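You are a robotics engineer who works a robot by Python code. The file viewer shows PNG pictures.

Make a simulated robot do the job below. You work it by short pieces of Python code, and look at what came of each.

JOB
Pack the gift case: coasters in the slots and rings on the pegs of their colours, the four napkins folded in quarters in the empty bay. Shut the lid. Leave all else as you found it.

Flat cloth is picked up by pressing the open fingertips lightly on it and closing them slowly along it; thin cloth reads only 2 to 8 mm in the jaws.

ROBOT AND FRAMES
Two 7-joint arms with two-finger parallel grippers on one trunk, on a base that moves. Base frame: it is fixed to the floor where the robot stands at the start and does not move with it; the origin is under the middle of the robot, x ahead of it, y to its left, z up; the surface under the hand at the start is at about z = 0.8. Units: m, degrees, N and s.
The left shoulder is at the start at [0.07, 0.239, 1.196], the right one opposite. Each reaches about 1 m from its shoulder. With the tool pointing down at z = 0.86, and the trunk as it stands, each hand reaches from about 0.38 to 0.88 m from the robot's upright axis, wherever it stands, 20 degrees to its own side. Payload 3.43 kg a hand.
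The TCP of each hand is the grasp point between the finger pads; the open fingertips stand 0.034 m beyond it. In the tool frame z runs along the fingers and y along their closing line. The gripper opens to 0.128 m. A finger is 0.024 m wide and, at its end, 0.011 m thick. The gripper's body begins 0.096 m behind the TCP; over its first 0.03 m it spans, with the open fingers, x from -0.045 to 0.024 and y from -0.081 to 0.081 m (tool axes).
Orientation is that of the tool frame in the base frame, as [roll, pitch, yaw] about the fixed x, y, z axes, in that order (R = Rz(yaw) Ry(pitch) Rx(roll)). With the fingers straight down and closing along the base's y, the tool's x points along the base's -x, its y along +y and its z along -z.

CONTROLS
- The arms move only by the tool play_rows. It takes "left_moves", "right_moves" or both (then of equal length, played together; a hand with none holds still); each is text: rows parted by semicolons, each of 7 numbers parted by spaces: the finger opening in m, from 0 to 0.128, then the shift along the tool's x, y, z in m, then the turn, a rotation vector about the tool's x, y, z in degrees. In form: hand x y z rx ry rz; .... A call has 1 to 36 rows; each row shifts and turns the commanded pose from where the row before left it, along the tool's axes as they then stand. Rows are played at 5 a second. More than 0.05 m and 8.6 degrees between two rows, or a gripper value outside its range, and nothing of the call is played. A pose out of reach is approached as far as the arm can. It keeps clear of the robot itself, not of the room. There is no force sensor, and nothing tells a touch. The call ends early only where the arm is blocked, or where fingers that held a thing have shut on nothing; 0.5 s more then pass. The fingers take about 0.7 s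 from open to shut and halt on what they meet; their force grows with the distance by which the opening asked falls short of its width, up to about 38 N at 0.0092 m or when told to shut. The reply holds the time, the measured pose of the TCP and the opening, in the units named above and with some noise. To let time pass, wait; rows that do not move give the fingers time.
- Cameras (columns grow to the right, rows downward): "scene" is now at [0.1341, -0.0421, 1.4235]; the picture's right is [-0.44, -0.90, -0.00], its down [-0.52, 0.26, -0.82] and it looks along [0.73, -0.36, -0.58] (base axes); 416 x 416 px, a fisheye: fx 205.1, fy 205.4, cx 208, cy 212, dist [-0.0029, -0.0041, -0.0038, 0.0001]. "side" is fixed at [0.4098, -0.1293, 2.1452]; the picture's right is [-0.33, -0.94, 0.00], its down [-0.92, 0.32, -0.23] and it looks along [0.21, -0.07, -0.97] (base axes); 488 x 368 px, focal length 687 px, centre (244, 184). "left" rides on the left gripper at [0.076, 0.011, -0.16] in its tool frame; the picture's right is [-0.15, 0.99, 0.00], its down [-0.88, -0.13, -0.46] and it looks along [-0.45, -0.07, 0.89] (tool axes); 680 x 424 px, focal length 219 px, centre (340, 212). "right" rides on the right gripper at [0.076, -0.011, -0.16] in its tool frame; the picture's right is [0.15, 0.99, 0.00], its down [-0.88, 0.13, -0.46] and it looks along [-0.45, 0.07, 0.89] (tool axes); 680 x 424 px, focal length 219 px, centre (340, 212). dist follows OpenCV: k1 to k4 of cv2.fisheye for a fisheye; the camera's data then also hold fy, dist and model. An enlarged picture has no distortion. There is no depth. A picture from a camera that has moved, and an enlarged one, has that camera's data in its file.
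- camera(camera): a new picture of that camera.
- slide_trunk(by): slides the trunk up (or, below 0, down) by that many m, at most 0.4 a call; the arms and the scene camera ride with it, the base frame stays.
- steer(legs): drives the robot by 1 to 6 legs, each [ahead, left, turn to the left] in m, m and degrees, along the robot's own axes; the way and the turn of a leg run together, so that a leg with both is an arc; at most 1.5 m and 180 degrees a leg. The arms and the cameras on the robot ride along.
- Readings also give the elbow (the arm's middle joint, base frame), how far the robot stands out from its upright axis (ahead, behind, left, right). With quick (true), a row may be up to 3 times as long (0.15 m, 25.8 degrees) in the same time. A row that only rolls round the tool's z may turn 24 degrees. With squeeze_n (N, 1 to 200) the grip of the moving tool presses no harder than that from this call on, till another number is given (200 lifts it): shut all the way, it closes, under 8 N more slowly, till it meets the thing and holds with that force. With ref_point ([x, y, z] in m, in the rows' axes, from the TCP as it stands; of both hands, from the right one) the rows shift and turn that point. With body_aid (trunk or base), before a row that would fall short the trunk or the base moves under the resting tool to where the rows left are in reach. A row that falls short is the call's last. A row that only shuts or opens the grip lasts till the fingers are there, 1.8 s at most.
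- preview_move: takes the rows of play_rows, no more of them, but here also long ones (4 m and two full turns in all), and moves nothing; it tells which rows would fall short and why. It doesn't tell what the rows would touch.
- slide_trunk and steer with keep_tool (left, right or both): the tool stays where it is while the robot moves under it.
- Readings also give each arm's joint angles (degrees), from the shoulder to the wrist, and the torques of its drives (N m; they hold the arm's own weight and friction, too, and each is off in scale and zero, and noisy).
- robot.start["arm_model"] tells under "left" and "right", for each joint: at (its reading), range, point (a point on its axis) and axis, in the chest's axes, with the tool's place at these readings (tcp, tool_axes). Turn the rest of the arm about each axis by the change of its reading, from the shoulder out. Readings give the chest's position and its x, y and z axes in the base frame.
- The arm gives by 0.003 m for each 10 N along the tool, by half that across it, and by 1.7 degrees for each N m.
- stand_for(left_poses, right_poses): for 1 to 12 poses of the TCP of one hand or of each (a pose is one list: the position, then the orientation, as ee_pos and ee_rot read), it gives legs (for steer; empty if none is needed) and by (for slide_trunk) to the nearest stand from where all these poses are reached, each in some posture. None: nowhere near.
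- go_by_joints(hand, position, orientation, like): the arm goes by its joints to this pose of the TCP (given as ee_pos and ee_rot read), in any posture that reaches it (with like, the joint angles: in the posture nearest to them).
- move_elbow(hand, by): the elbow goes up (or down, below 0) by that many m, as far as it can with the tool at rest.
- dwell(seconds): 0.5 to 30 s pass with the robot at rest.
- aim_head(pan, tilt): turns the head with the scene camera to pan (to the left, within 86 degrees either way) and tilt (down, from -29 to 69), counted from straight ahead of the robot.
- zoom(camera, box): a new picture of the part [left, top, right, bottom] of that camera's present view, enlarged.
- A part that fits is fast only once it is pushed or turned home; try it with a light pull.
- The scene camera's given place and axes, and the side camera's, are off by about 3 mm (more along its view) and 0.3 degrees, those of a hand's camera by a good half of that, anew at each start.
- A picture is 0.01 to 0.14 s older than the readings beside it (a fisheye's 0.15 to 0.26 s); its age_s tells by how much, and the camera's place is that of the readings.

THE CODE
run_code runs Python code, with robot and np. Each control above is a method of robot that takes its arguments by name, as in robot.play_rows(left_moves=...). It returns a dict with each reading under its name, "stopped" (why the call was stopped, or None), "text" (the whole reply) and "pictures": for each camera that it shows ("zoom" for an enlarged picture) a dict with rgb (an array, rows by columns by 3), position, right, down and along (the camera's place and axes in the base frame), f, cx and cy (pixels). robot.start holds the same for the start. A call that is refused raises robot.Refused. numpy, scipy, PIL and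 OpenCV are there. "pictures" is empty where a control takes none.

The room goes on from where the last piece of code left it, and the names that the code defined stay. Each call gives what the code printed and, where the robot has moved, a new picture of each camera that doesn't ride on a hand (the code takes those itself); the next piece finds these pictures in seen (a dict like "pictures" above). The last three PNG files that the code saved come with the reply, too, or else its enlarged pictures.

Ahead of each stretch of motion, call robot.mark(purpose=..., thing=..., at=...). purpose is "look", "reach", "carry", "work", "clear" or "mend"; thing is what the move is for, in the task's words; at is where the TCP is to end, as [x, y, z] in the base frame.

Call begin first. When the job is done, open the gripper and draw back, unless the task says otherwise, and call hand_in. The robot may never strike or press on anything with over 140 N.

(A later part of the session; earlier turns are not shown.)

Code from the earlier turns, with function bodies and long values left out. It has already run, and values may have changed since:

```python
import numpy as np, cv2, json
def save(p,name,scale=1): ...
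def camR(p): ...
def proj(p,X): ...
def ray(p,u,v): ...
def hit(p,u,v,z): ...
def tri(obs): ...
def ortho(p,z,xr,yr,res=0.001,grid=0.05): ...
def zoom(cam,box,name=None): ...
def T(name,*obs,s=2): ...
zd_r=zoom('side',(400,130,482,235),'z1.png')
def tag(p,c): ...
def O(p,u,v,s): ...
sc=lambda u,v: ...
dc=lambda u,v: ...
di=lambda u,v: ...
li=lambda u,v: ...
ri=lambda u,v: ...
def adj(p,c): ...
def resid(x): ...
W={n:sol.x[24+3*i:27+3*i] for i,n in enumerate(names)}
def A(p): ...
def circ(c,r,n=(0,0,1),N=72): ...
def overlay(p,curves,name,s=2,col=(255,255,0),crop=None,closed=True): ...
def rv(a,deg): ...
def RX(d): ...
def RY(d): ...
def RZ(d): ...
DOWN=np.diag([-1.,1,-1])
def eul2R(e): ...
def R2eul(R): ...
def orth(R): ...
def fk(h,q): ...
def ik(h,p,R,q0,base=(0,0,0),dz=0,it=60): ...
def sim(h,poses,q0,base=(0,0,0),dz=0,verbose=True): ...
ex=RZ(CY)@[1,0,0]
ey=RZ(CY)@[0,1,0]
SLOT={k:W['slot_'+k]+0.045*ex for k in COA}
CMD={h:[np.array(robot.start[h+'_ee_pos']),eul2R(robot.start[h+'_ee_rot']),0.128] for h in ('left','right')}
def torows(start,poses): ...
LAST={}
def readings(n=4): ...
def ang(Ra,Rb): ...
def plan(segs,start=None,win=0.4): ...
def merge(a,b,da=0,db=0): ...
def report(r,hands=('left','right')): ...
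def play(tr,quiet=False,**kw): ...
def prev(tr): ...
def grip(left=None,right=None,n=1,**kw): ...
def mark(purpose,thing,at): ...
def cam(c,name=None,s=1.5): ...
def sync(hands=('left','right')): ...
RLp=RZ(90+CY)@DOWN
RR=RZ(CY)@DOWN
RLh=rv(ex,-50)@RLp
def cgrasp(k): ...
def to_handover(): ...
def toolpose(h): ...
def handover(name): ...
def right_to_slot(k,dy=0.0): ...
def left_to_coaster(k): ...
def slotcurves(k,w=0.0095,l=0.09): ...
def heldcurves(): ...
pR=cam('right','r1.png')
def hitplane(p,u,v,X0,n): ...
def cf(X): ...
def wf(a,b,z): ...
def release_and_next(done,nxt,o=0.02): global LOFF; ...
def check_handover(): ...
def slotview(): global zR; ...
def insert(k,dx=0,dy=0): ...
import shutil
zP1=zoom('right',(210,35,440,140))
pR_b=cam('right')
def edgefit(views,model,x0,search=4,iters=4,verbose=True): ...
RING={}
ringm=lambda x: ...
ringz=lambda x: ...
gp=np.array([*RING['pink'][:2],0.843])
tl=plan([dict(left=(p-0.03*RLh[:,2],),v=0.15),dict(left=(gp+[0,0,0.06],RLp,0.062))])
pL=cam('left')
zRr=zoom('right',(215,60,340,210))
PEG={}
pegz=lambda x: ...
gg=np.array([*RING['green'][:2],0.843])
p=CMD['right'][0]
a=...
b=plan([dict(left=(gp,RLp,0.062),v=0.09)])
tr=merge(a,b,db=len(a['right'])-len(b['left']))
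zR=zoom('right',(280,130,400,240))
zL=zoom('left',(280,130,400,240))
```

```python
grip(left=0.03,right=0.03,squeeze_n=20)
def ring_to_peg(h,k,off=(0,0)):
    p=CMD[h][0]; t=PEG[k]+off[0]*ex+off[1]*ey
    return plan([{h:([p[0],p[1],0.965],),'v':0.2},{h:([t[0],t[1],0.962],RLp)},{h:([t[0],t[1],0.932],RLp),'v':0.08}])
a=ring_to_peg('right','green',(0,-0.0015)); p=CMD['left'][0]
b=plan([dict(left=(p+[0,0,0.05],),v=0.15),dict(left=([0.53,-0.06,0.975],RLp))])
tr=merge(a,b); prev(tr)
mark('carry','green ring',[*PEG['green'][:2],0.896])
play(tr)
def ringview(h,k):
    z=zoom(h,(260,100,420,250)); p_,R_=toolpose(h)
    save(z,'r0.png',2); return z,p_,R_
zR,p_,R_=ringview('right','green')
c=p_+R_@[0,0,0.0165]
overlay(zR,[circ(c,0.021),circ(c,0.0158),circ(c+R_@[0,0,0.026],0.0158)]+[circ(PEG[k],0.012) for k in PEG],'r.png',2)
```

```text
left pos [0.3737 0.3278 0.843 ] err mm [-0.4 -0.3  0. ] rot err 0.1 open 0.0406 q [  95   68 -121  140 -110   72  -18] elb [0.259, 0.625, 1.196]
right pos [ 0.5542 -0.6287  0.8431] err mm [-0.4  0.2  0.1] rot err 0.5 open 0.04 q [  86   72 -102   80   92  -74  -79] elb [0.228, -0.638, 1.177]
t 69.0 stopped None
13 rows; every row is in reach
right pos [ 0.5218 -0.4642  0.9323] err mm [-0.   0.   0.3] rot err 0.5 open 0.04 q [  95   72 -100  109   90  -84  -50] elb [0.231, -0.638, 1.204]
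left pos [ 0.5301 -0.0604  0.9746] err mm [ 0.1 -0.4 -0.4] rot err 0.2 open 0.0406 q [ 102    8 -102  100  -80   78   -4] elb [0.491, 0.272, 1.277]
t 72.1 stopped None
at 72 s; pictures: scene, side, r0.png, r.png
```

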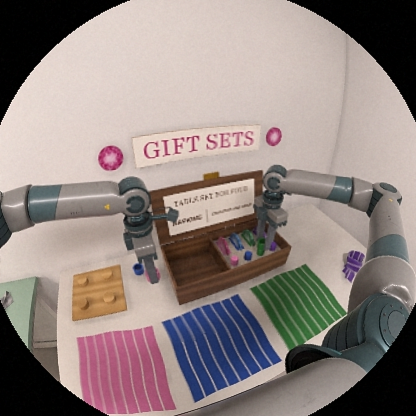

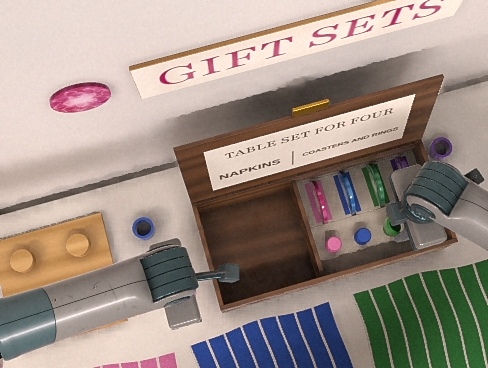

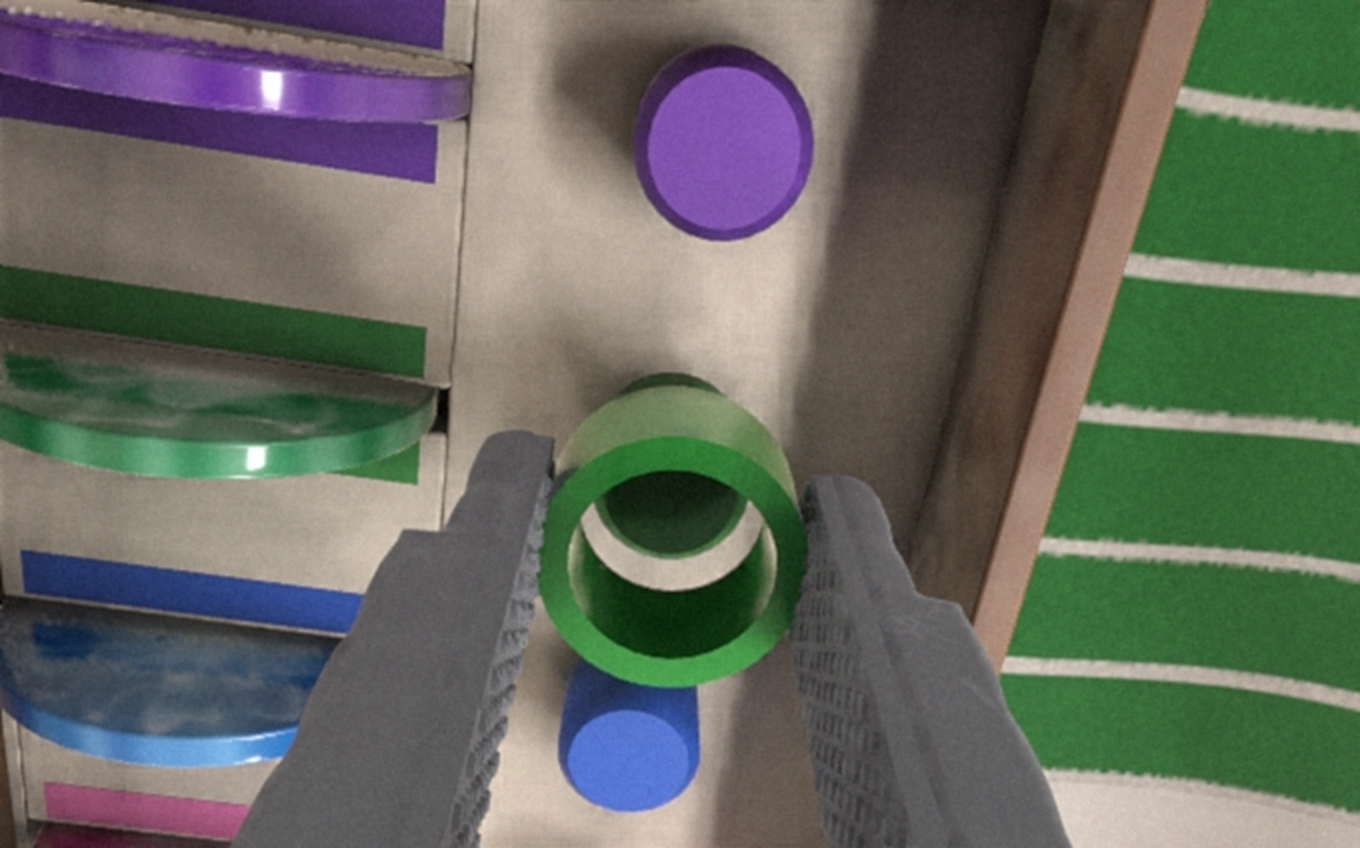

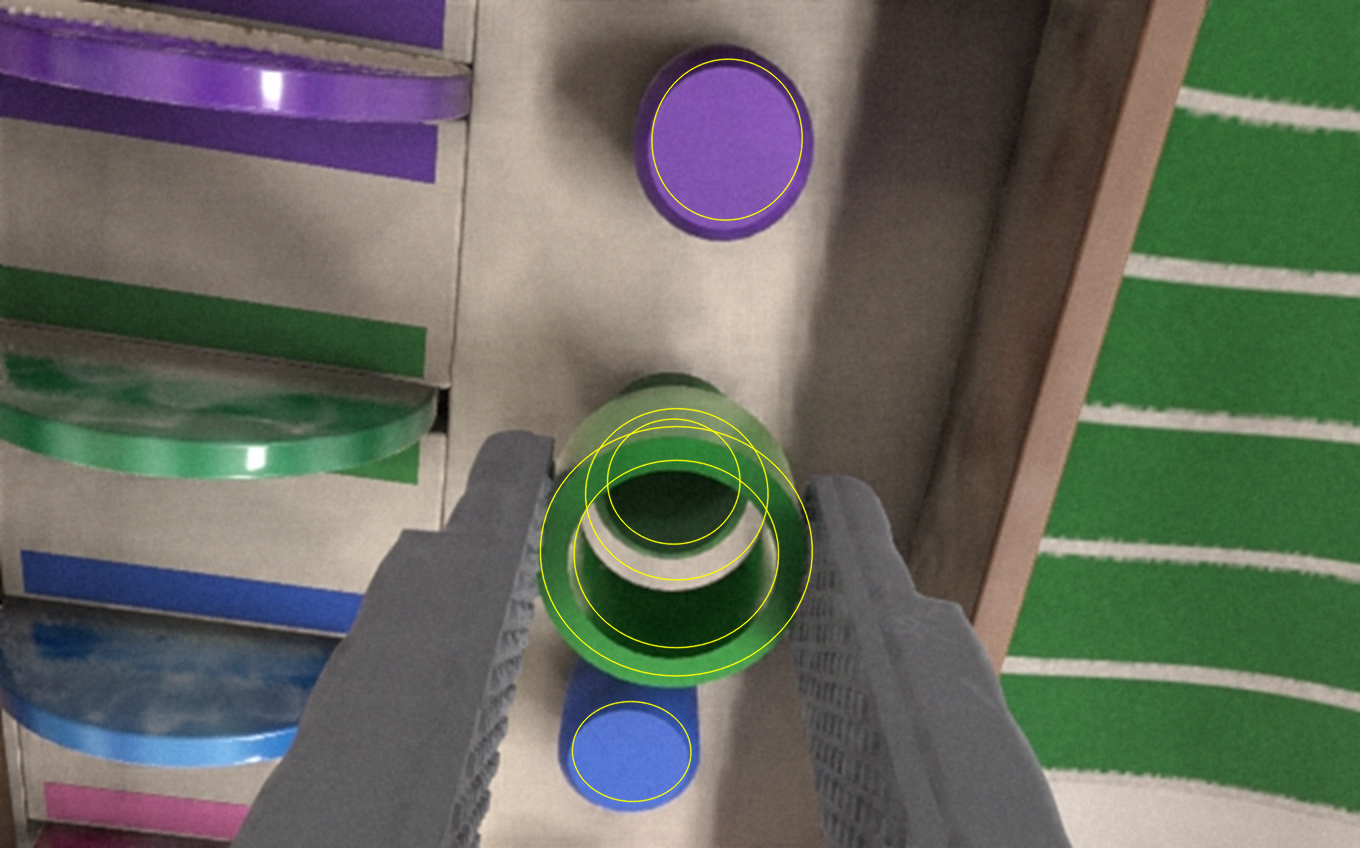

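```python
def ringoffset(z,h,k,others,zg=0.843,guess=(0,0)):
    p_,R_=toolpose(h); zt=p_[2]-(zg-0.826)
    m=lambda x:[circ([x[0],x[1],zt],0.021),circ([x[0],x[1],zt],0.0158)]
    x=edgefit([z],m,p_[:2]+np.array(guess),search=7); rc=np.array([*x,zt]); cs=m(x); ds=[]
    for o in others:
        mm=lambda x:[circ([x[0],x[1],0.8795],0.0121)]
        y=edgefit([z],mm,PEG[o][:2]+np.array(guess)*0.5,search=3); ds.append(y-PEG[o][:2]); cs+=mm(y)
    print('peg devs mm',np.round(np.array(ds)*1000,1))
    d=PEG[k][:2]+np.mean(ds,0)-rc[:2]; print('needed shift mm',np.round(d*1000,1))
    overlay(z,cs,'r.png',1.5); return d
d=ringoffset(zR,'right','green',['purple','blue'],guess=(0.0005,0.0018))
```

```text
[ 0.5219 -0.4623] n 141 med 0.93
[ 0.5188 -0.5197] n 72 med 0.25
[ 0.5258 -0.4021] n 57 med 0.24
peg devs mm [[0.3 1.3]
 [0.5 2.2]]
needed shift mm [0.4 1.3]
at 72 s; pictures: r.png
```

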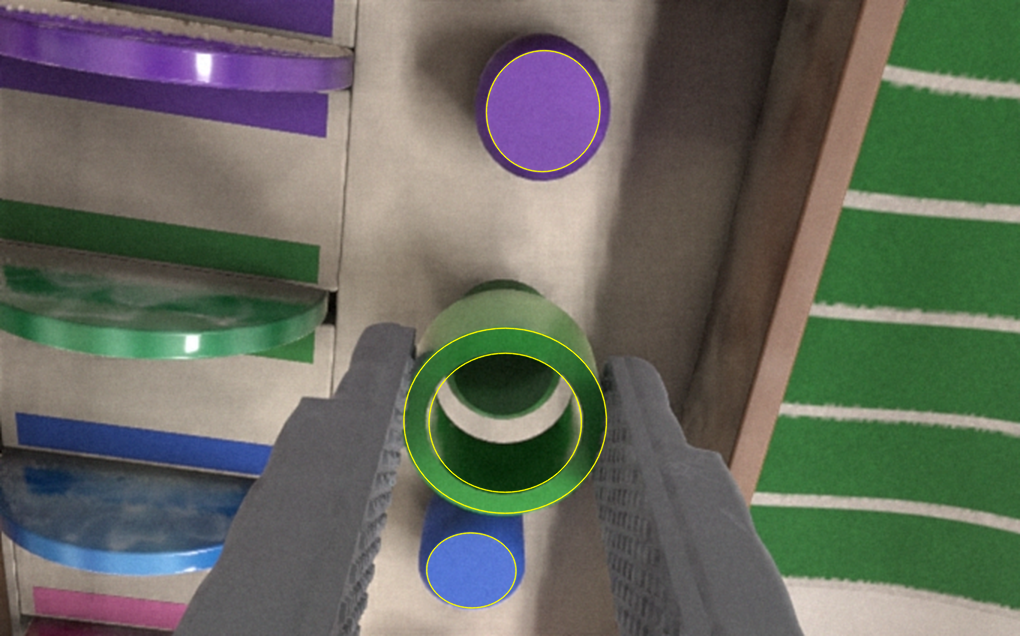

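```python
def ringdown(h,k,d,zend=0.8962):
    p=CMD[h][0]+[d[0],d[1],0]
    mark('carry',k+' ring',[p[0],p[1],zend])
    play(plan([{h:([p[0],p[1],0.927],),'T':0.25},{h:([p[0],p[1],zend],),'v':0.04}])); print(LAST[h+'_joint torques'])
    zoom(h,(270,120,410,240),'r.png')
print(LAST['right_joint torques'])
ringdown('right','green',d)
```

```text
[15.96, -1.56, 10.86, -0.97, 0.09, 0.14, -0.11]
right pos [ 0.5219 -0.4627  0.8964] err mm [-0.3  0.2  0.2] rot err 0.5 open 0.04 q [  91   72 -101  109   87  -80  -50] elb [0.235, -0.636, 1.193]
t 74.3 stopped None
[15.79, -0.18, 10.8, -0.76, -0.1, 0.14, 0.06]
at 74 s; pictures: scene, side, r.png
```

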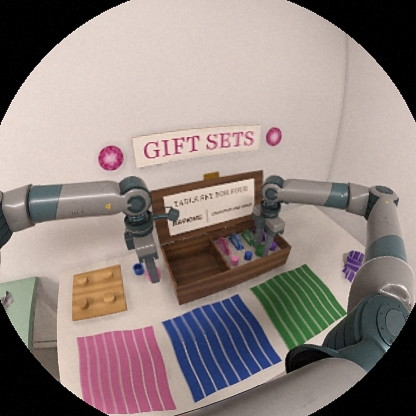

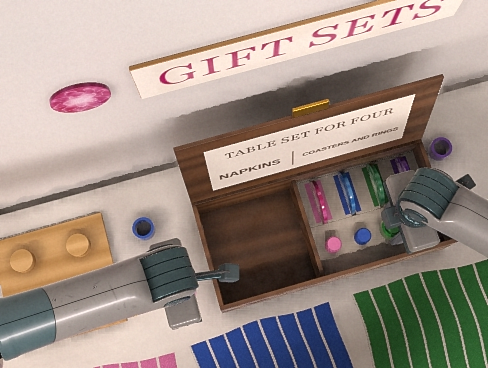

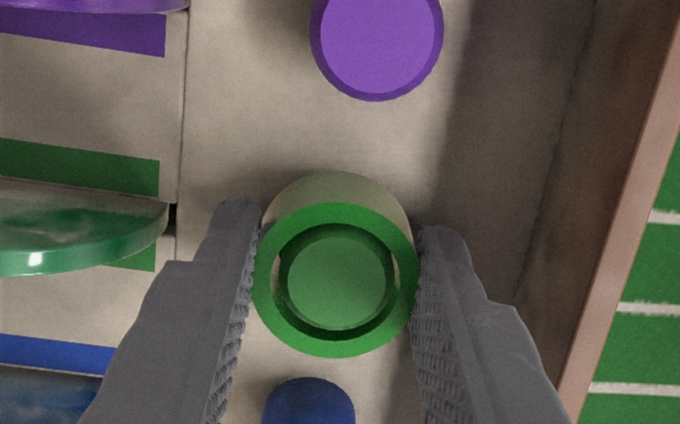

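```python
mark('clear','green ring',CMD['right'][0]+[0,0,0.06])
grip(right=0.052,quiet=True)
gu=np.array([*RING['purple'][:2],0.843])+0.0005*ey; p=CMD['right'][0]
tr=plan([dict(right=([p[0],p[1],0.958],),v=0.16),dict(right=(wf(0.125,-0.062,0.955),RLp,0.06)),dict(right=(gu+[0,-0.002,0.055],RLp,0.06),v=0.18),dict(right=(gu,RLp,0.06),v=0.09)])
prev(tr)
mark('reach','purple ring',gu)
play(tr)
zR=zoom('right',(280,130,400,240)); overlay(zR,ringz(RING['purple']),'r.png',1.2)
zoom('side',(380,60,488,230),'z1.png')
```

```text
14 rows; every row is in reach
right pos [ 0.6442 -0.6283  0.8417] err mm [-0.4  0.2 -1.3] rot err 0.4 open 0.0602 q [  84   59 -100   59   95  -75  -87] elb [0.315, -0.591, 1.165]
t 78.2 stopped None
at 78 s; pictures: scene, side, r.png, z1.png
```

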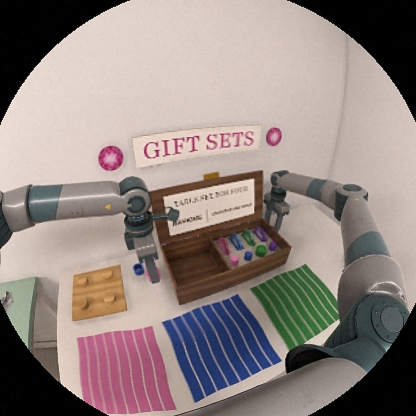

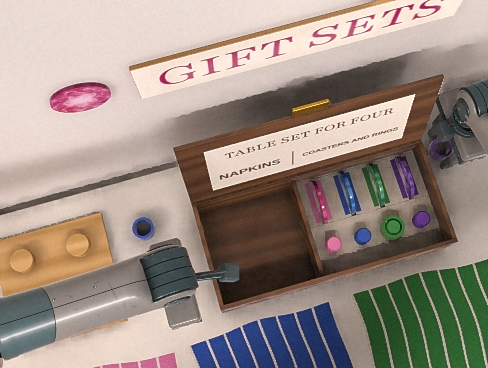

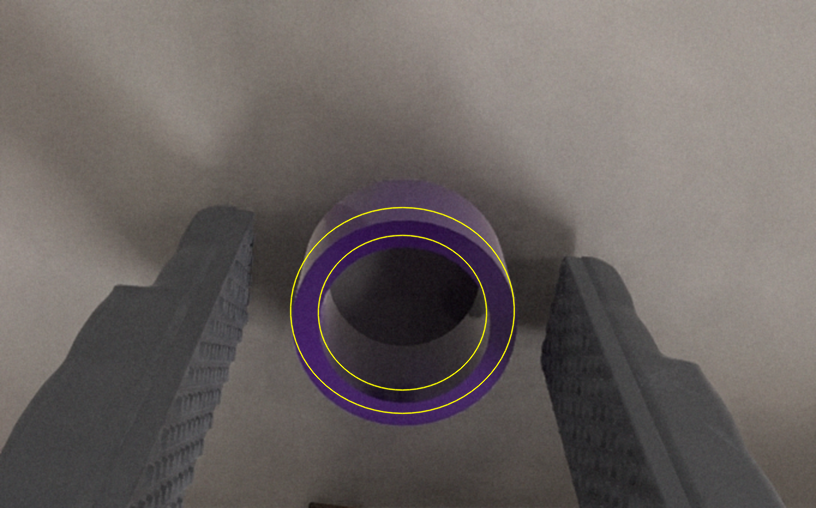

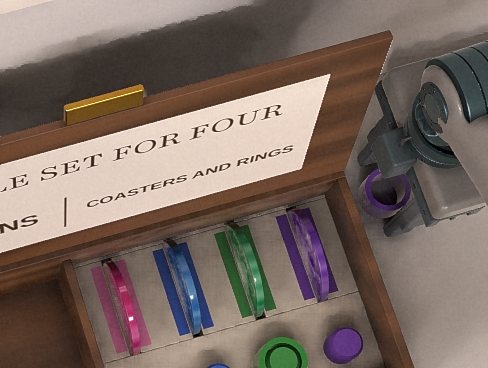

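```python
grip(right=0.03,squeeze_n=20); zg=LAST['right_ee_pos'][2]
p=CMD['right'][0]; t=PEG['purple']-0.0002*ey+0.0003*ex
tr=plan([dict(right=(p+[0,-0.002,0.05],),v=0.15),dict(right=(wf(0.12,-0.06,0.968),RLp)),dict(right=([t[0],t[1],0.964],RLp)),dict(right=([t[0],t[1],0.932],RLp),v=0.08)])
mark('carry','purple ring',[t[0],t[1],0.896])
play(tr)
zR=zoom('right',(260,100,420,260))
d=ringoffset(zR,'right','purple',['blue'],zg=zg,guess=(0.0005,0.0024))
```

```text
right pos [ 0.6442 -0.628   0.842 ] err mm [-0.4  0.5 -1. ] rot err 0.2 open 0.0406 q [  84   59 -100   60   95  -75  -87] elb [0.314, -0.592, 1.165]
t 79.8 stopped None
right pos [ 0.5188 -0.5215  0.9321] err mm [-0.  -0.3  0.1] rot err 0.4 open 0.0403 q [ 93  76 -98 104  90 -85 -59] elb [0.204, -0.648, 1.199]
t 82.4 stopped None
[ 0.5186 -0.5196] n 140 med 1.07
numpy/_core/fromnumeric.py:3860: RuntimeWarning: Mean of empty slice.
  return _methods._mean(a, axis=axis, dtype=dtype,
numpy/_core/_methods.py:144: RuntimeWarning: invalid value encountered in scalar divide
  ret = ret.dtype.type(ret / rcount)
[ 0.5256 -0.4031] n 0 med nan
peg devs mm [[0.2 1.2]]
needed shift mm [ 0.2 -0.2]
at 82 s; pictures: scene, side, r.png
```

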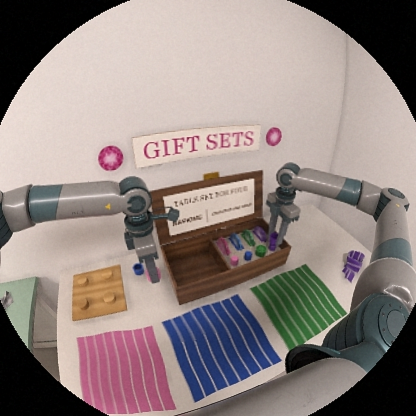

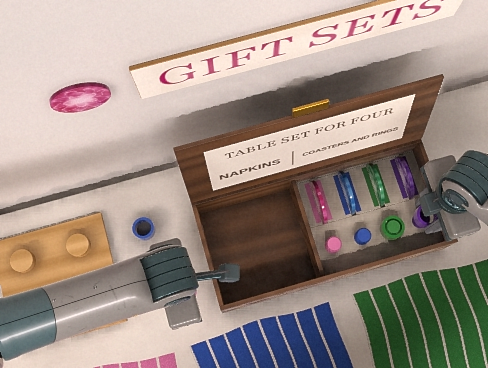

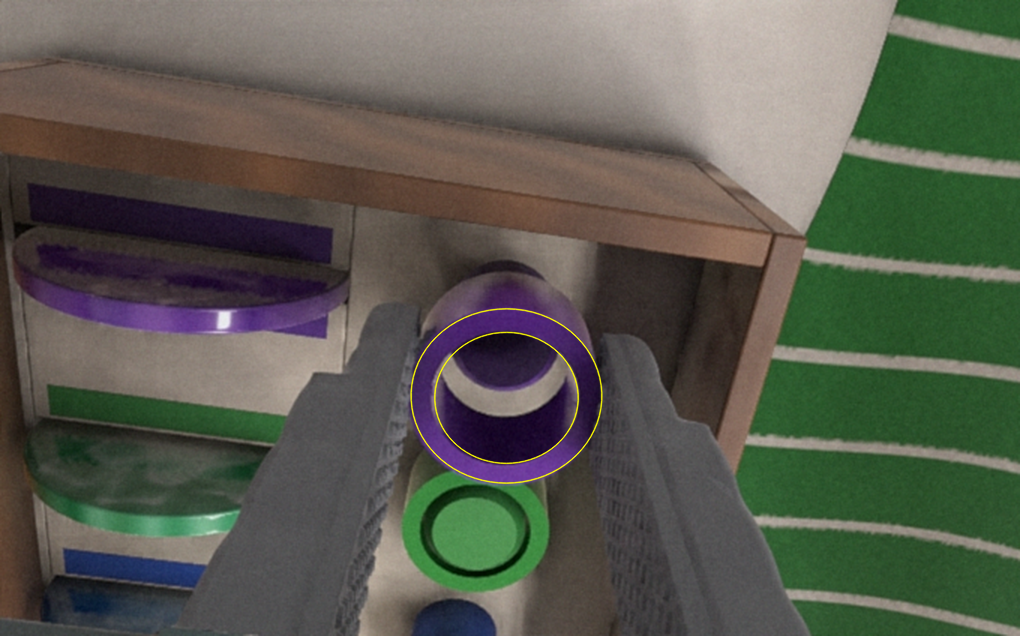

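```python
ringdown('right','purple',[0.0003,0.0004],zend=0.8952)
z=zoom('scene',(130,255,300,416)); save(z,'z1.png',2)
```

```text
right pos [ 0.5196 -0.5207  0.8948] err mm [ 0.5  0.1 -0.4] rot err 0.4 open 0.0403 q [  92   75 -102  103   88  -80  -59] elb [0.209, -0.646, 1.193]
t 84.4 stopped None
[14.6, -0.19, 10.49, -0.46, -0.03, 0.11, -0.02]
at 84 s; pictures: scene, side, r.png, z1.png
```

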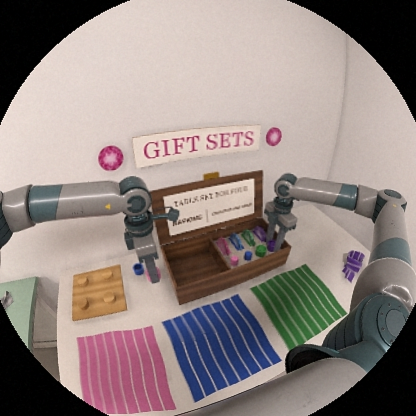

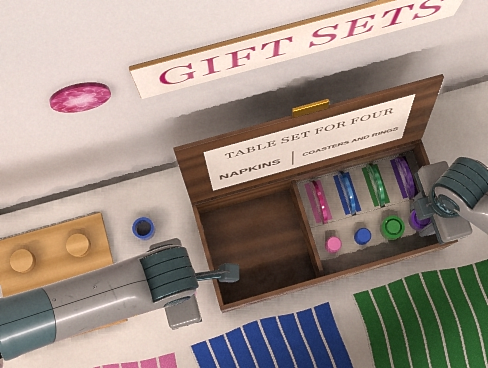

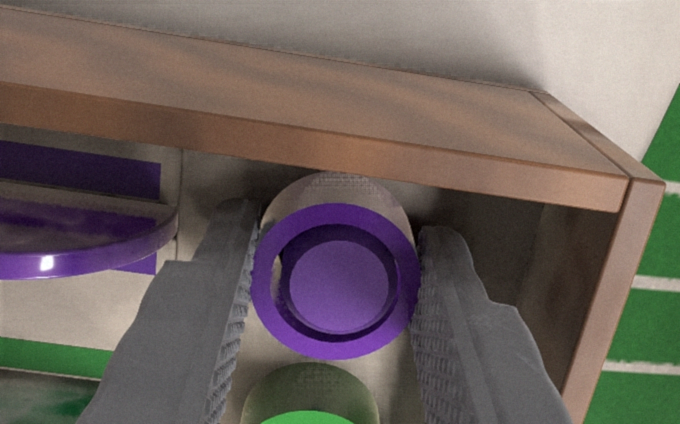

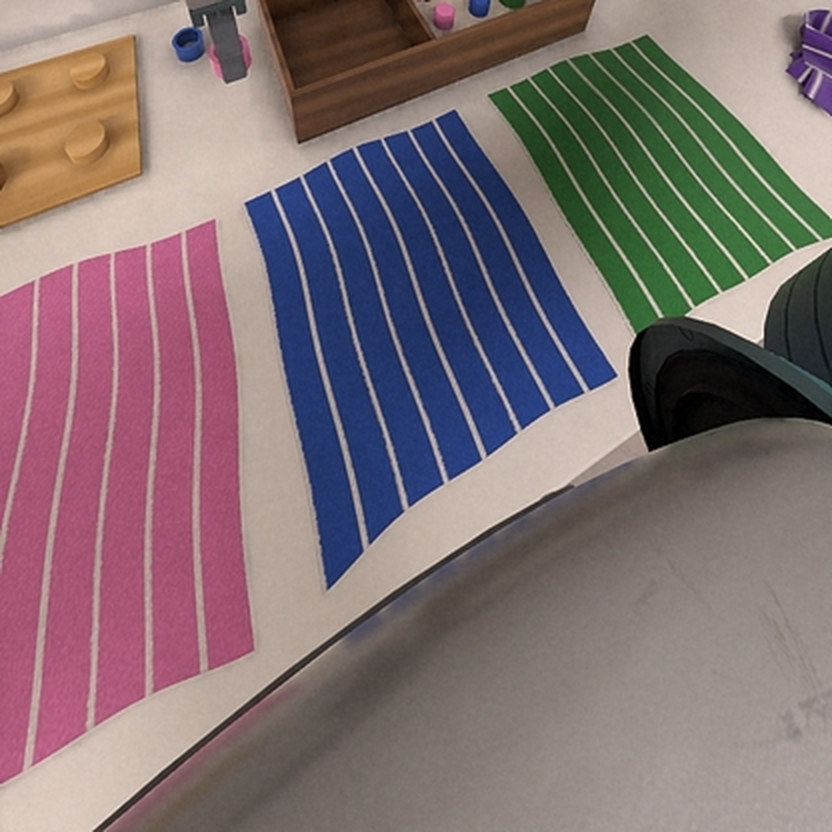

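```python
pR=cam('right','r.png',1.5)
z=zoom('scene',(338,246,372,284)); save(z,'z1.png',2.4); zs_nap2=tag(z,'scene')
z=zoom('side',(190,295,350,368)); save(z,'z2.png',2.6)
```

```text
at 84 s; pictures: r.png, z1.png, z2.png
```

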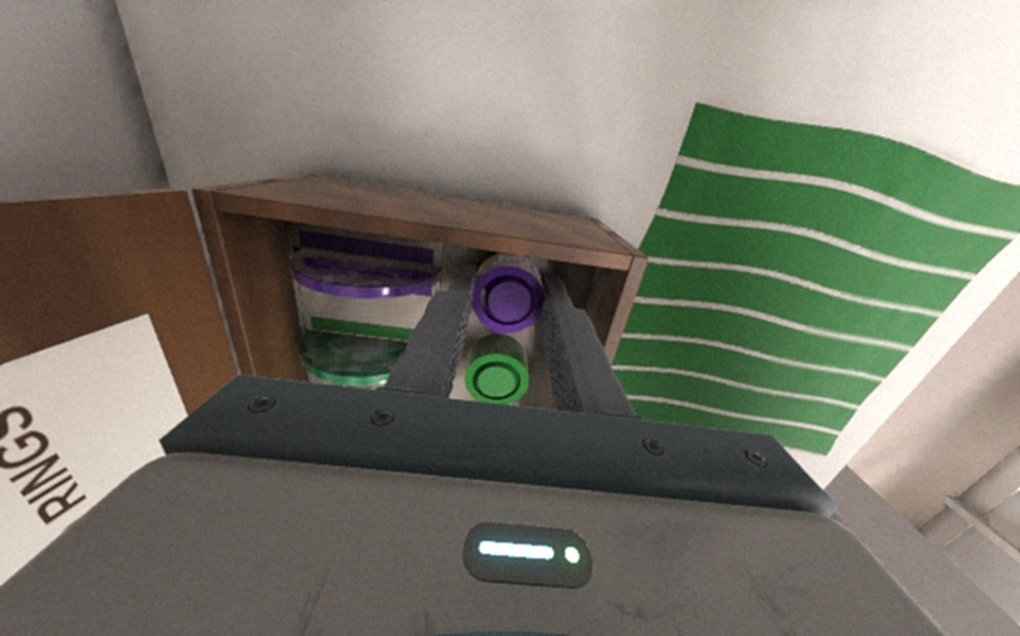

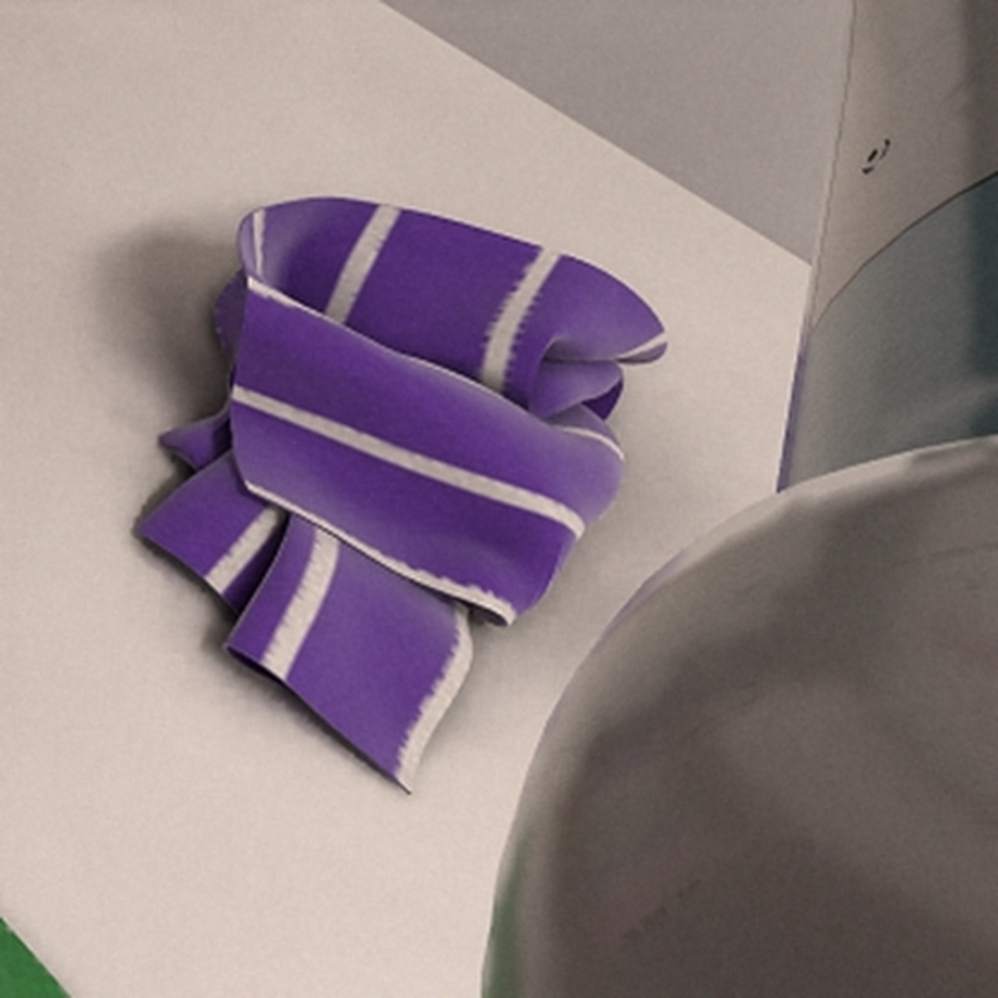

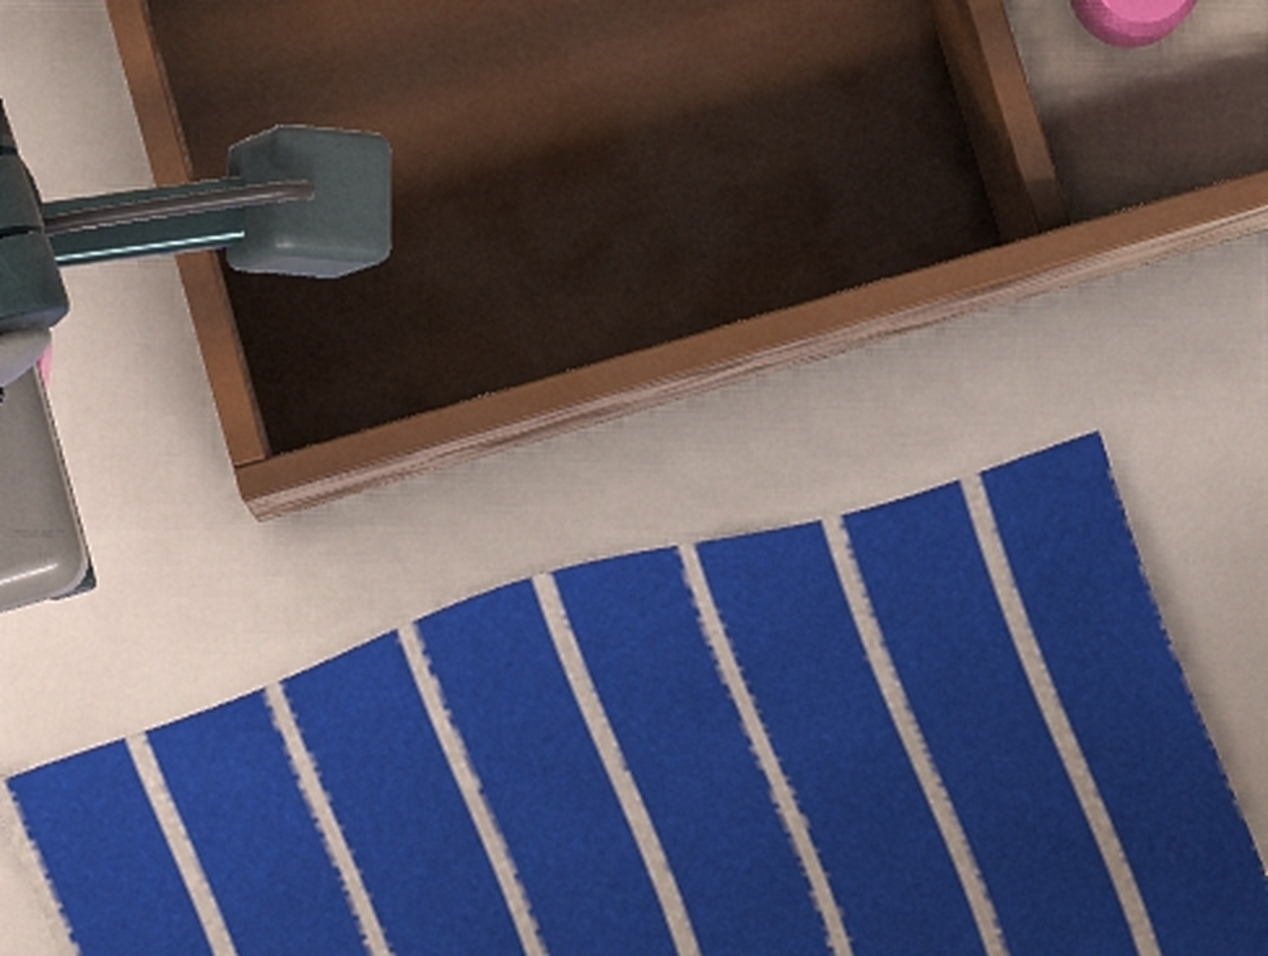

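```python
park=np.array([0.47,-0.45,1.0])
mark('clear','purple ring',park)
grip(right=0.052,quiet=True); p=CMD['right'][0]
play(plan([dict(right=([p[0],p[1],0.955],),v=0.16),dict(right=(park,RLp,0.06))]))
def resync(r):
    LAST.update(r); sync(); print('base',r['robot x, y, heading'],'chest',r['chest position'],r['stands out']); report(r)
mark('carry','pink ring',[*PEG['pink'][:2],0.896])
r=robot.steer(legs=[[-0.03,-0.18,0]]); resync(r)
pL=cam('left'); overlay(pL,[circ(PEG[k],0.012) for k in PEG],'l.png',2)
```

```text
right pos [ 0.4703 -0.4507  0.9999] err mm [ 0.3 -0.7 -0.1] rot err 0.3 open 0.0598 q [101  77 -96 119  95 -93 -45] elb [0.195, -0.65, 1.218]
t 86.8 stopped None
base [-0.0278, -0.1734, -0.3] chest [-0.0247, -0.1815, 1.1966] [0.6, 0.3, 0.33, 0.73]
left pos [ 0.501  -0.2413  0.9746] err mm [0. 0. 0.] rot err 0.0 open 0.0403 q [ 102    9 -102  100  -80   78   -4] elb [0.463, 0.091, 1.277]
right pos [ 0.4396 -0.6312  1.0002] err mm [0. 0. 0.] rot err 0.0 open 0.0598 q [101  77 -96 119  95 -93 -45] elb [0.164, -0.83, 1.218]
t 89.2 stopped None
at 89 s; pictures: scene, side, l.png
```

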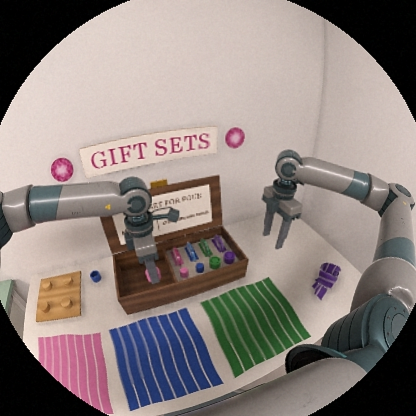

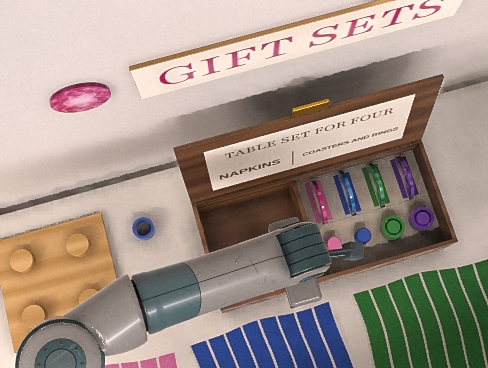

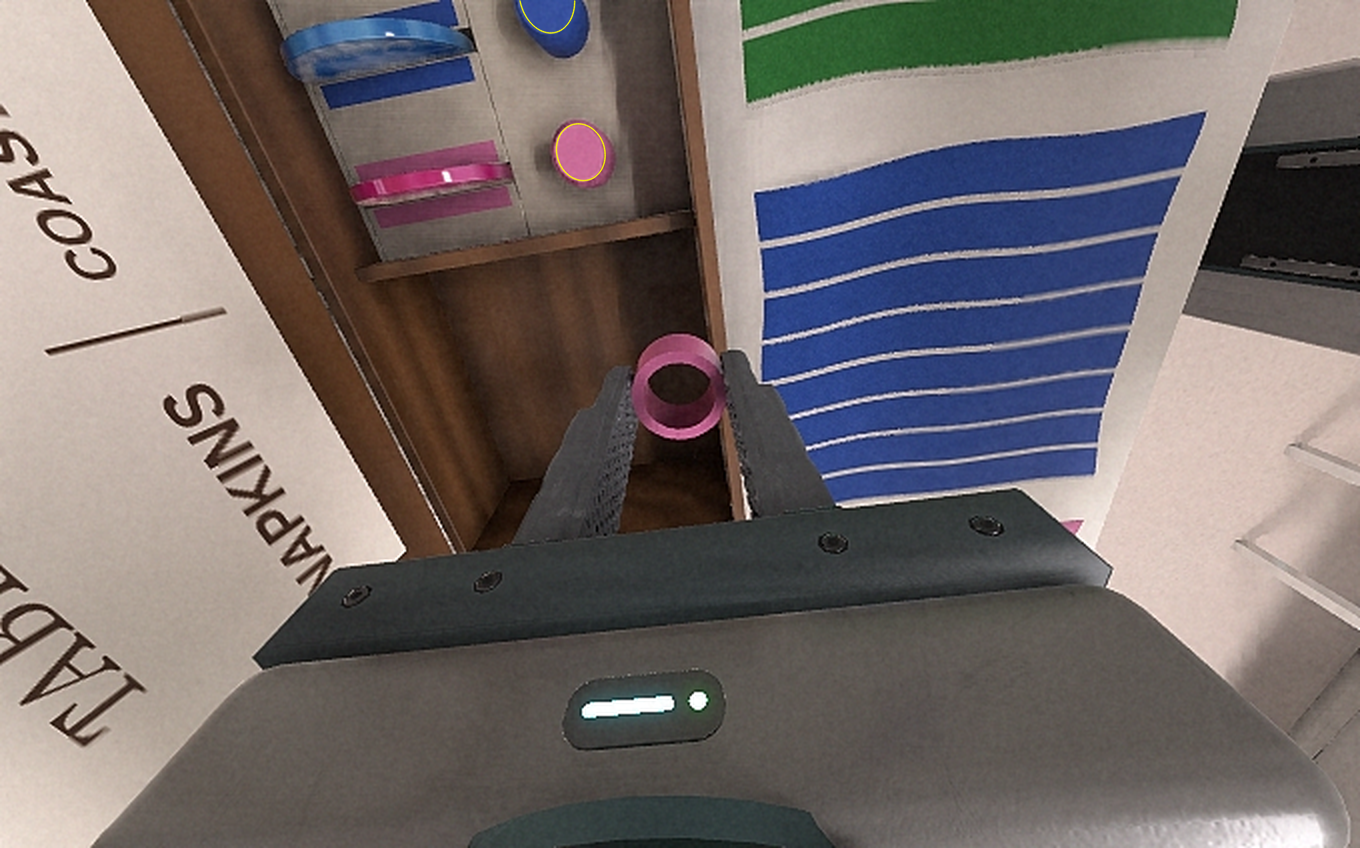

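```python
t=PEG['pink']
tr=plan([dict(left=([t[0],t[1],0.958],RLp)),dict(left=([t[0],t[1],0.932],RLp),v=0.08)]); prev(tr)
play(tr)
zL=zoom('left',(260,100,420,250))
d=ringoffset(zL,'left','pink',['blue'],zg=0.843,guess=(0.0,0.0005))
```

```text
6 rows; every row is in reach
left pos [ 0.5285 -0.3465  0.9323] err mm [-0.2 -0.6  0.3] rot err 0.1 open 0.0403 q [  96   -6 -103   80  -82   78   -8] elb [0.462, -0.017, 1.236]
t 90.8 stopped None
[ 0.5287 -0.3455] n 139 med 0.26
[ 0.526  -0.4037] n 72 med 0.26
peg devs mm [[0.6 0.6]]
needed shift mm [0.6 0.1]
at 91 s; pictures: scene, side, r.png
```

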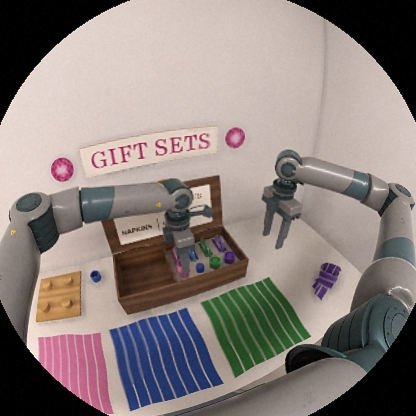

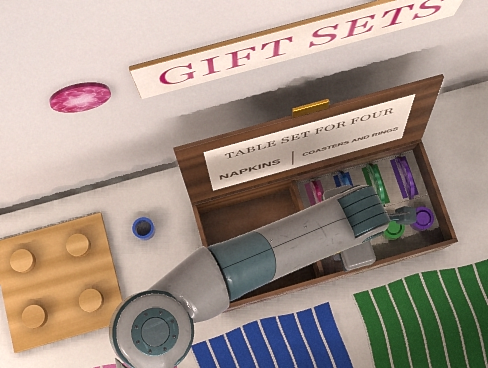

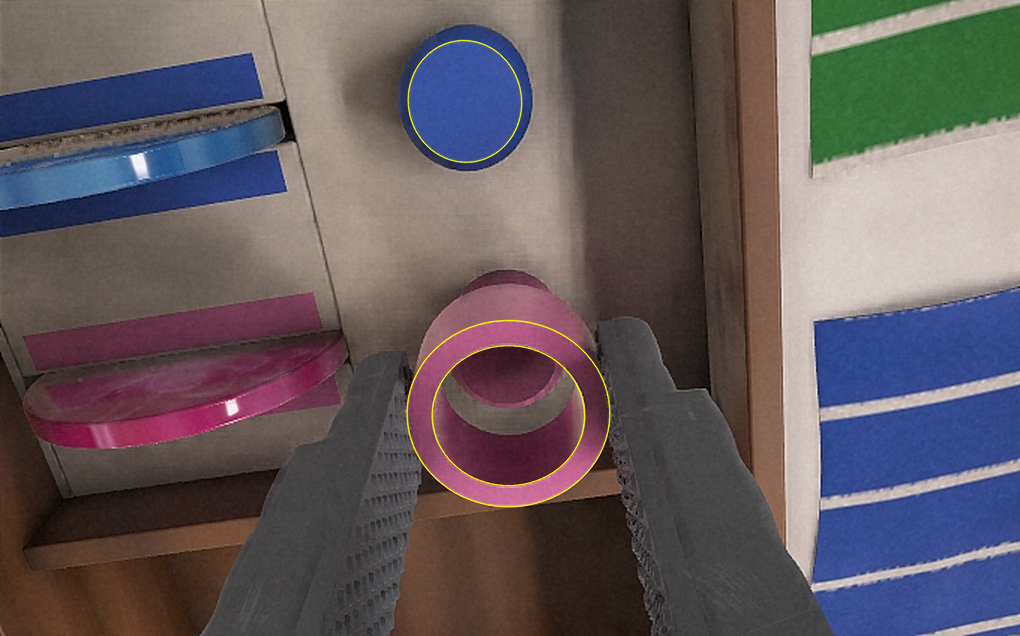

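```python
ringdown('left','pink',d*0.8); shutil.copy('r.png','r0.png')
assert abs(LAST['left_ee_pos'][2]-0.8962)<0.002
mark('clear','pink ring',CMD['left'][0]+[0,0,0.06])
grip(left=0.052,quiet=True)
gb=np.array([*RING['blue'][:2],0.843]); p=CMD['left'][0]; RLb=RZ(52)@DOWN
tr=plan([dict(left=([p[0],p[1],0.958],),v=0.16),dict(left=(wf(0.115,0.50,0.96),RZ(60)@DOWN,0.06)),dict(left=(gb+[0,0,0.055],RLb,0.06),v=0.2),dict(left=(gb,RLb,0.06),v=0.09)])
prev(tr)
mark('reach','blue ring',gb)
play(tr)
zL=zoom('left',(280,130,400,240)); overlay(zL,ringz(RING['blue']),'l.png',1.2)
```

```text
left pos [ 0.5298 -0.3463  0.8963] err mm [ 0.6 -0.5  0.1] rot err 0.1 open 0.0403 q [  93   -6 -105   79  -84   76   -9] elb [0.463, -0.021, 1.214]
t 92.7 stopped None
[30.25, 1.21, 5.93, -1.48, 0.18, -0.02, -0.19]
17 rows; every row is in reach
left pos [ 0.6868 -0.0155  0.8431] err mm [ 0.5 -0.1  0.1] rot err 0.2 open 0.0582 q [  88   25 -105   73  -88   74  -79] elb [0.444, 0.208, 1.172]
t 97.2 stopped None
at 97 s; pictures: scene, side, r.png, r0.png, l.png
```

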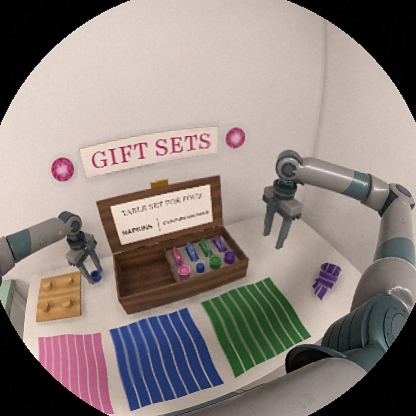

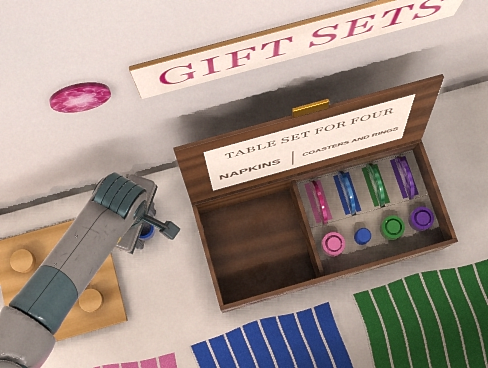

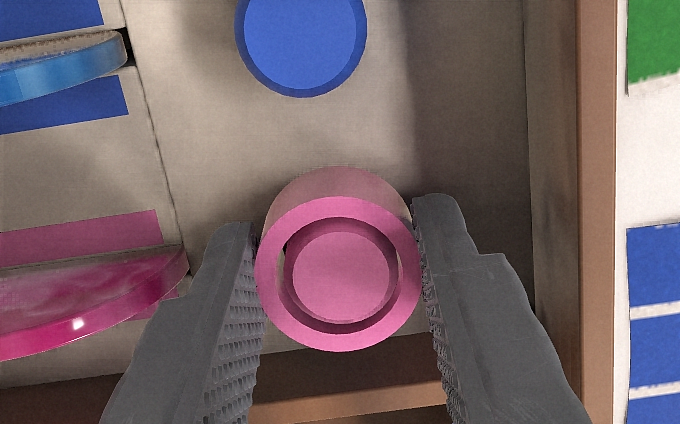

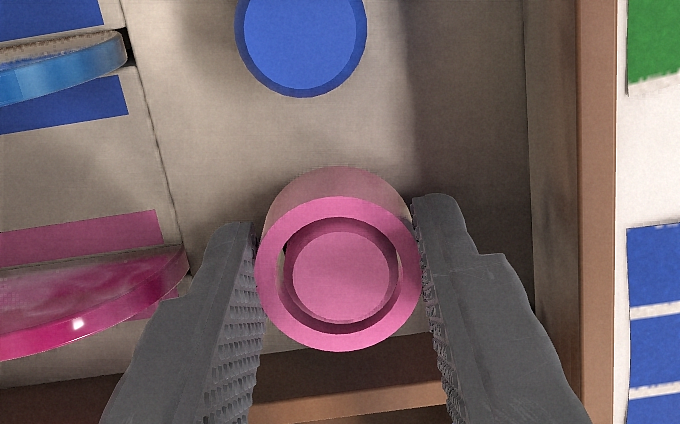

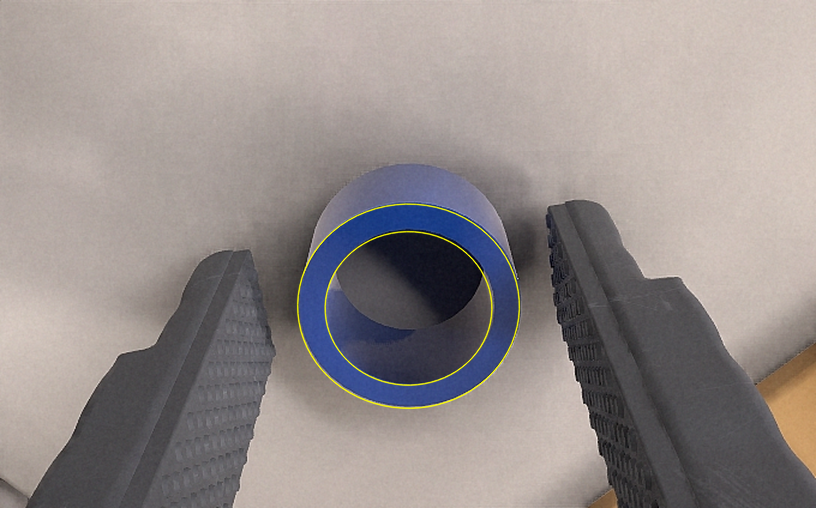

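```python
grip(left=0.03,squeeze_n=20); zg=LAST['left_ee_pos'][2]
p=CMD['left'][0]; t=PEG['blue']+[0.0004,0.0008,0]
tr=plan([dict(left=(p+[0,0,0.05],),v=0.15),dict(left=(wf(0.115,0.51,0.972),RZ(60)@DOWN)),dict(left=([t[0],t[1],0.964],RLp)),dict(left=([t[0],t[1],0.932],RLp),v=0.08)])
prev(tr)
mark('carry','blue ring',[t[0],t[1],0.896])
play(tr)
zL=zoom('left',(260,100,420,250))
d=ringoffset(zL,'left','blue',['green'],zg=zg,guess=(0.0,0.0005))
```

```text
left pos [ 0.6865 -0.0153  0.8431] err mm [0.2 0.1 0.1] rot err 0.3 open 0.041 q [  88   25 -105   73  -88   74  -79] elb [0.444, 0.208, 1.172]
t 98.7 stopped None
16 rows; every row is in reach
left pos [ 0.5261 -0.4046  0.9318] err mm [ 0.4 -1.1 -0.2] rot err 0.1 open 0.041 q [  95  -14 -102   70  -81   79  -10] elb [0.448, -0.076, 1.228]
t 102.4 stopped None
[ 0.5265 -0.4042] n 141 med 0.26
[ 0.5229 -0.4616] n 72 med 0.23
peg devs mm [[1.  1.1]]
needed shift mm [-0.1  1.1]
at 102 s; pictures: scene, side, r.png
```

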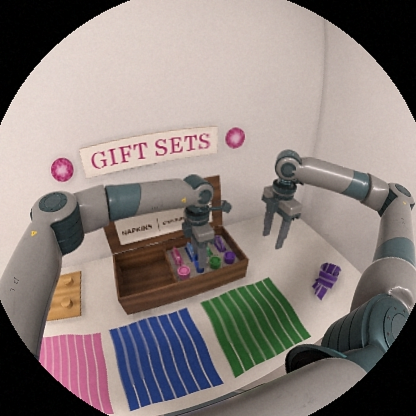

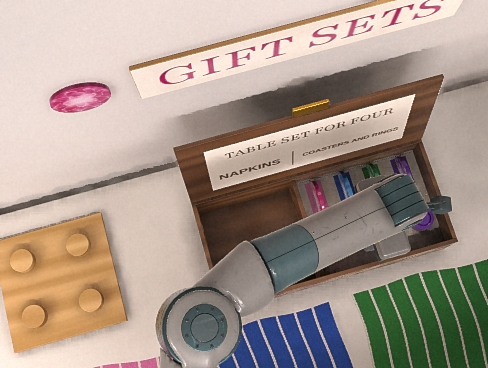

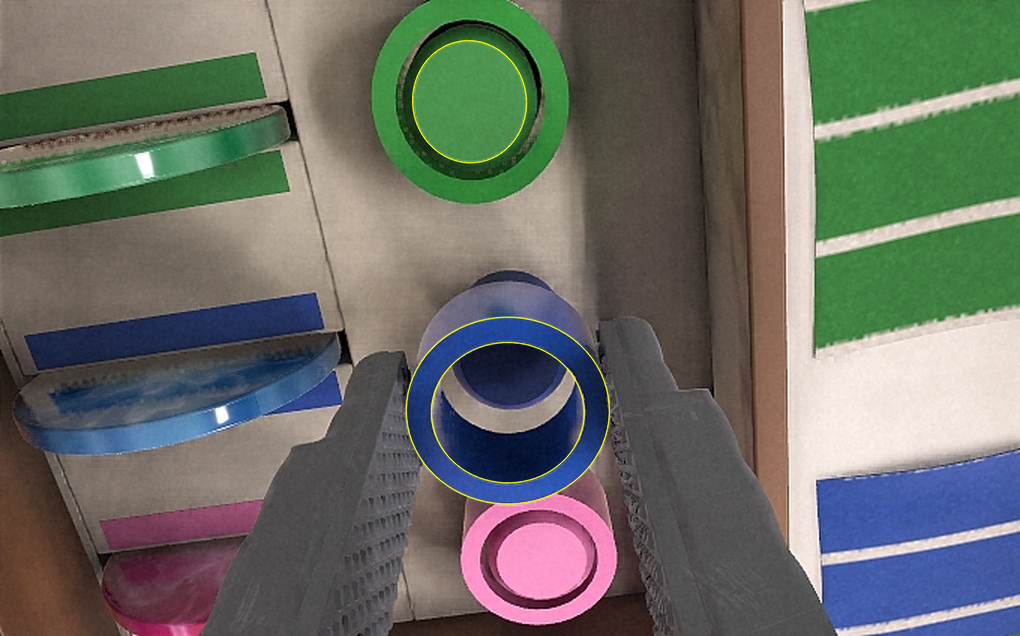

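```python
ringdown('left','blue',d*0.9)
zs=zoom('scene',(95,290,240,416)); tag(zs,'scene')
save(ortho(A(zs),0.8,(0.1,0.55),(-0.42,0.08),0.0005),'o1.png')
save(ortho(pL,0.8,(0.1,0.55),(-0.42,0.08),0.0005),'o2.png')
```

```text
left pos [ 0.5257 -0.4028  0.8962] err mm [ 0.1 -0.2  0. ] rot err 0.2 open 0.041 q [  93  -14 -105   70  -82   76  -10] elb [0.448, -0.078, 1.21]
t 104.3 stopped None
[29.44, 0.44, 5.43, -1.96, 0.28, -0.03, -0.21]
at 104 s; pictures: scene, side, r.png, o1.png, o2.png
```

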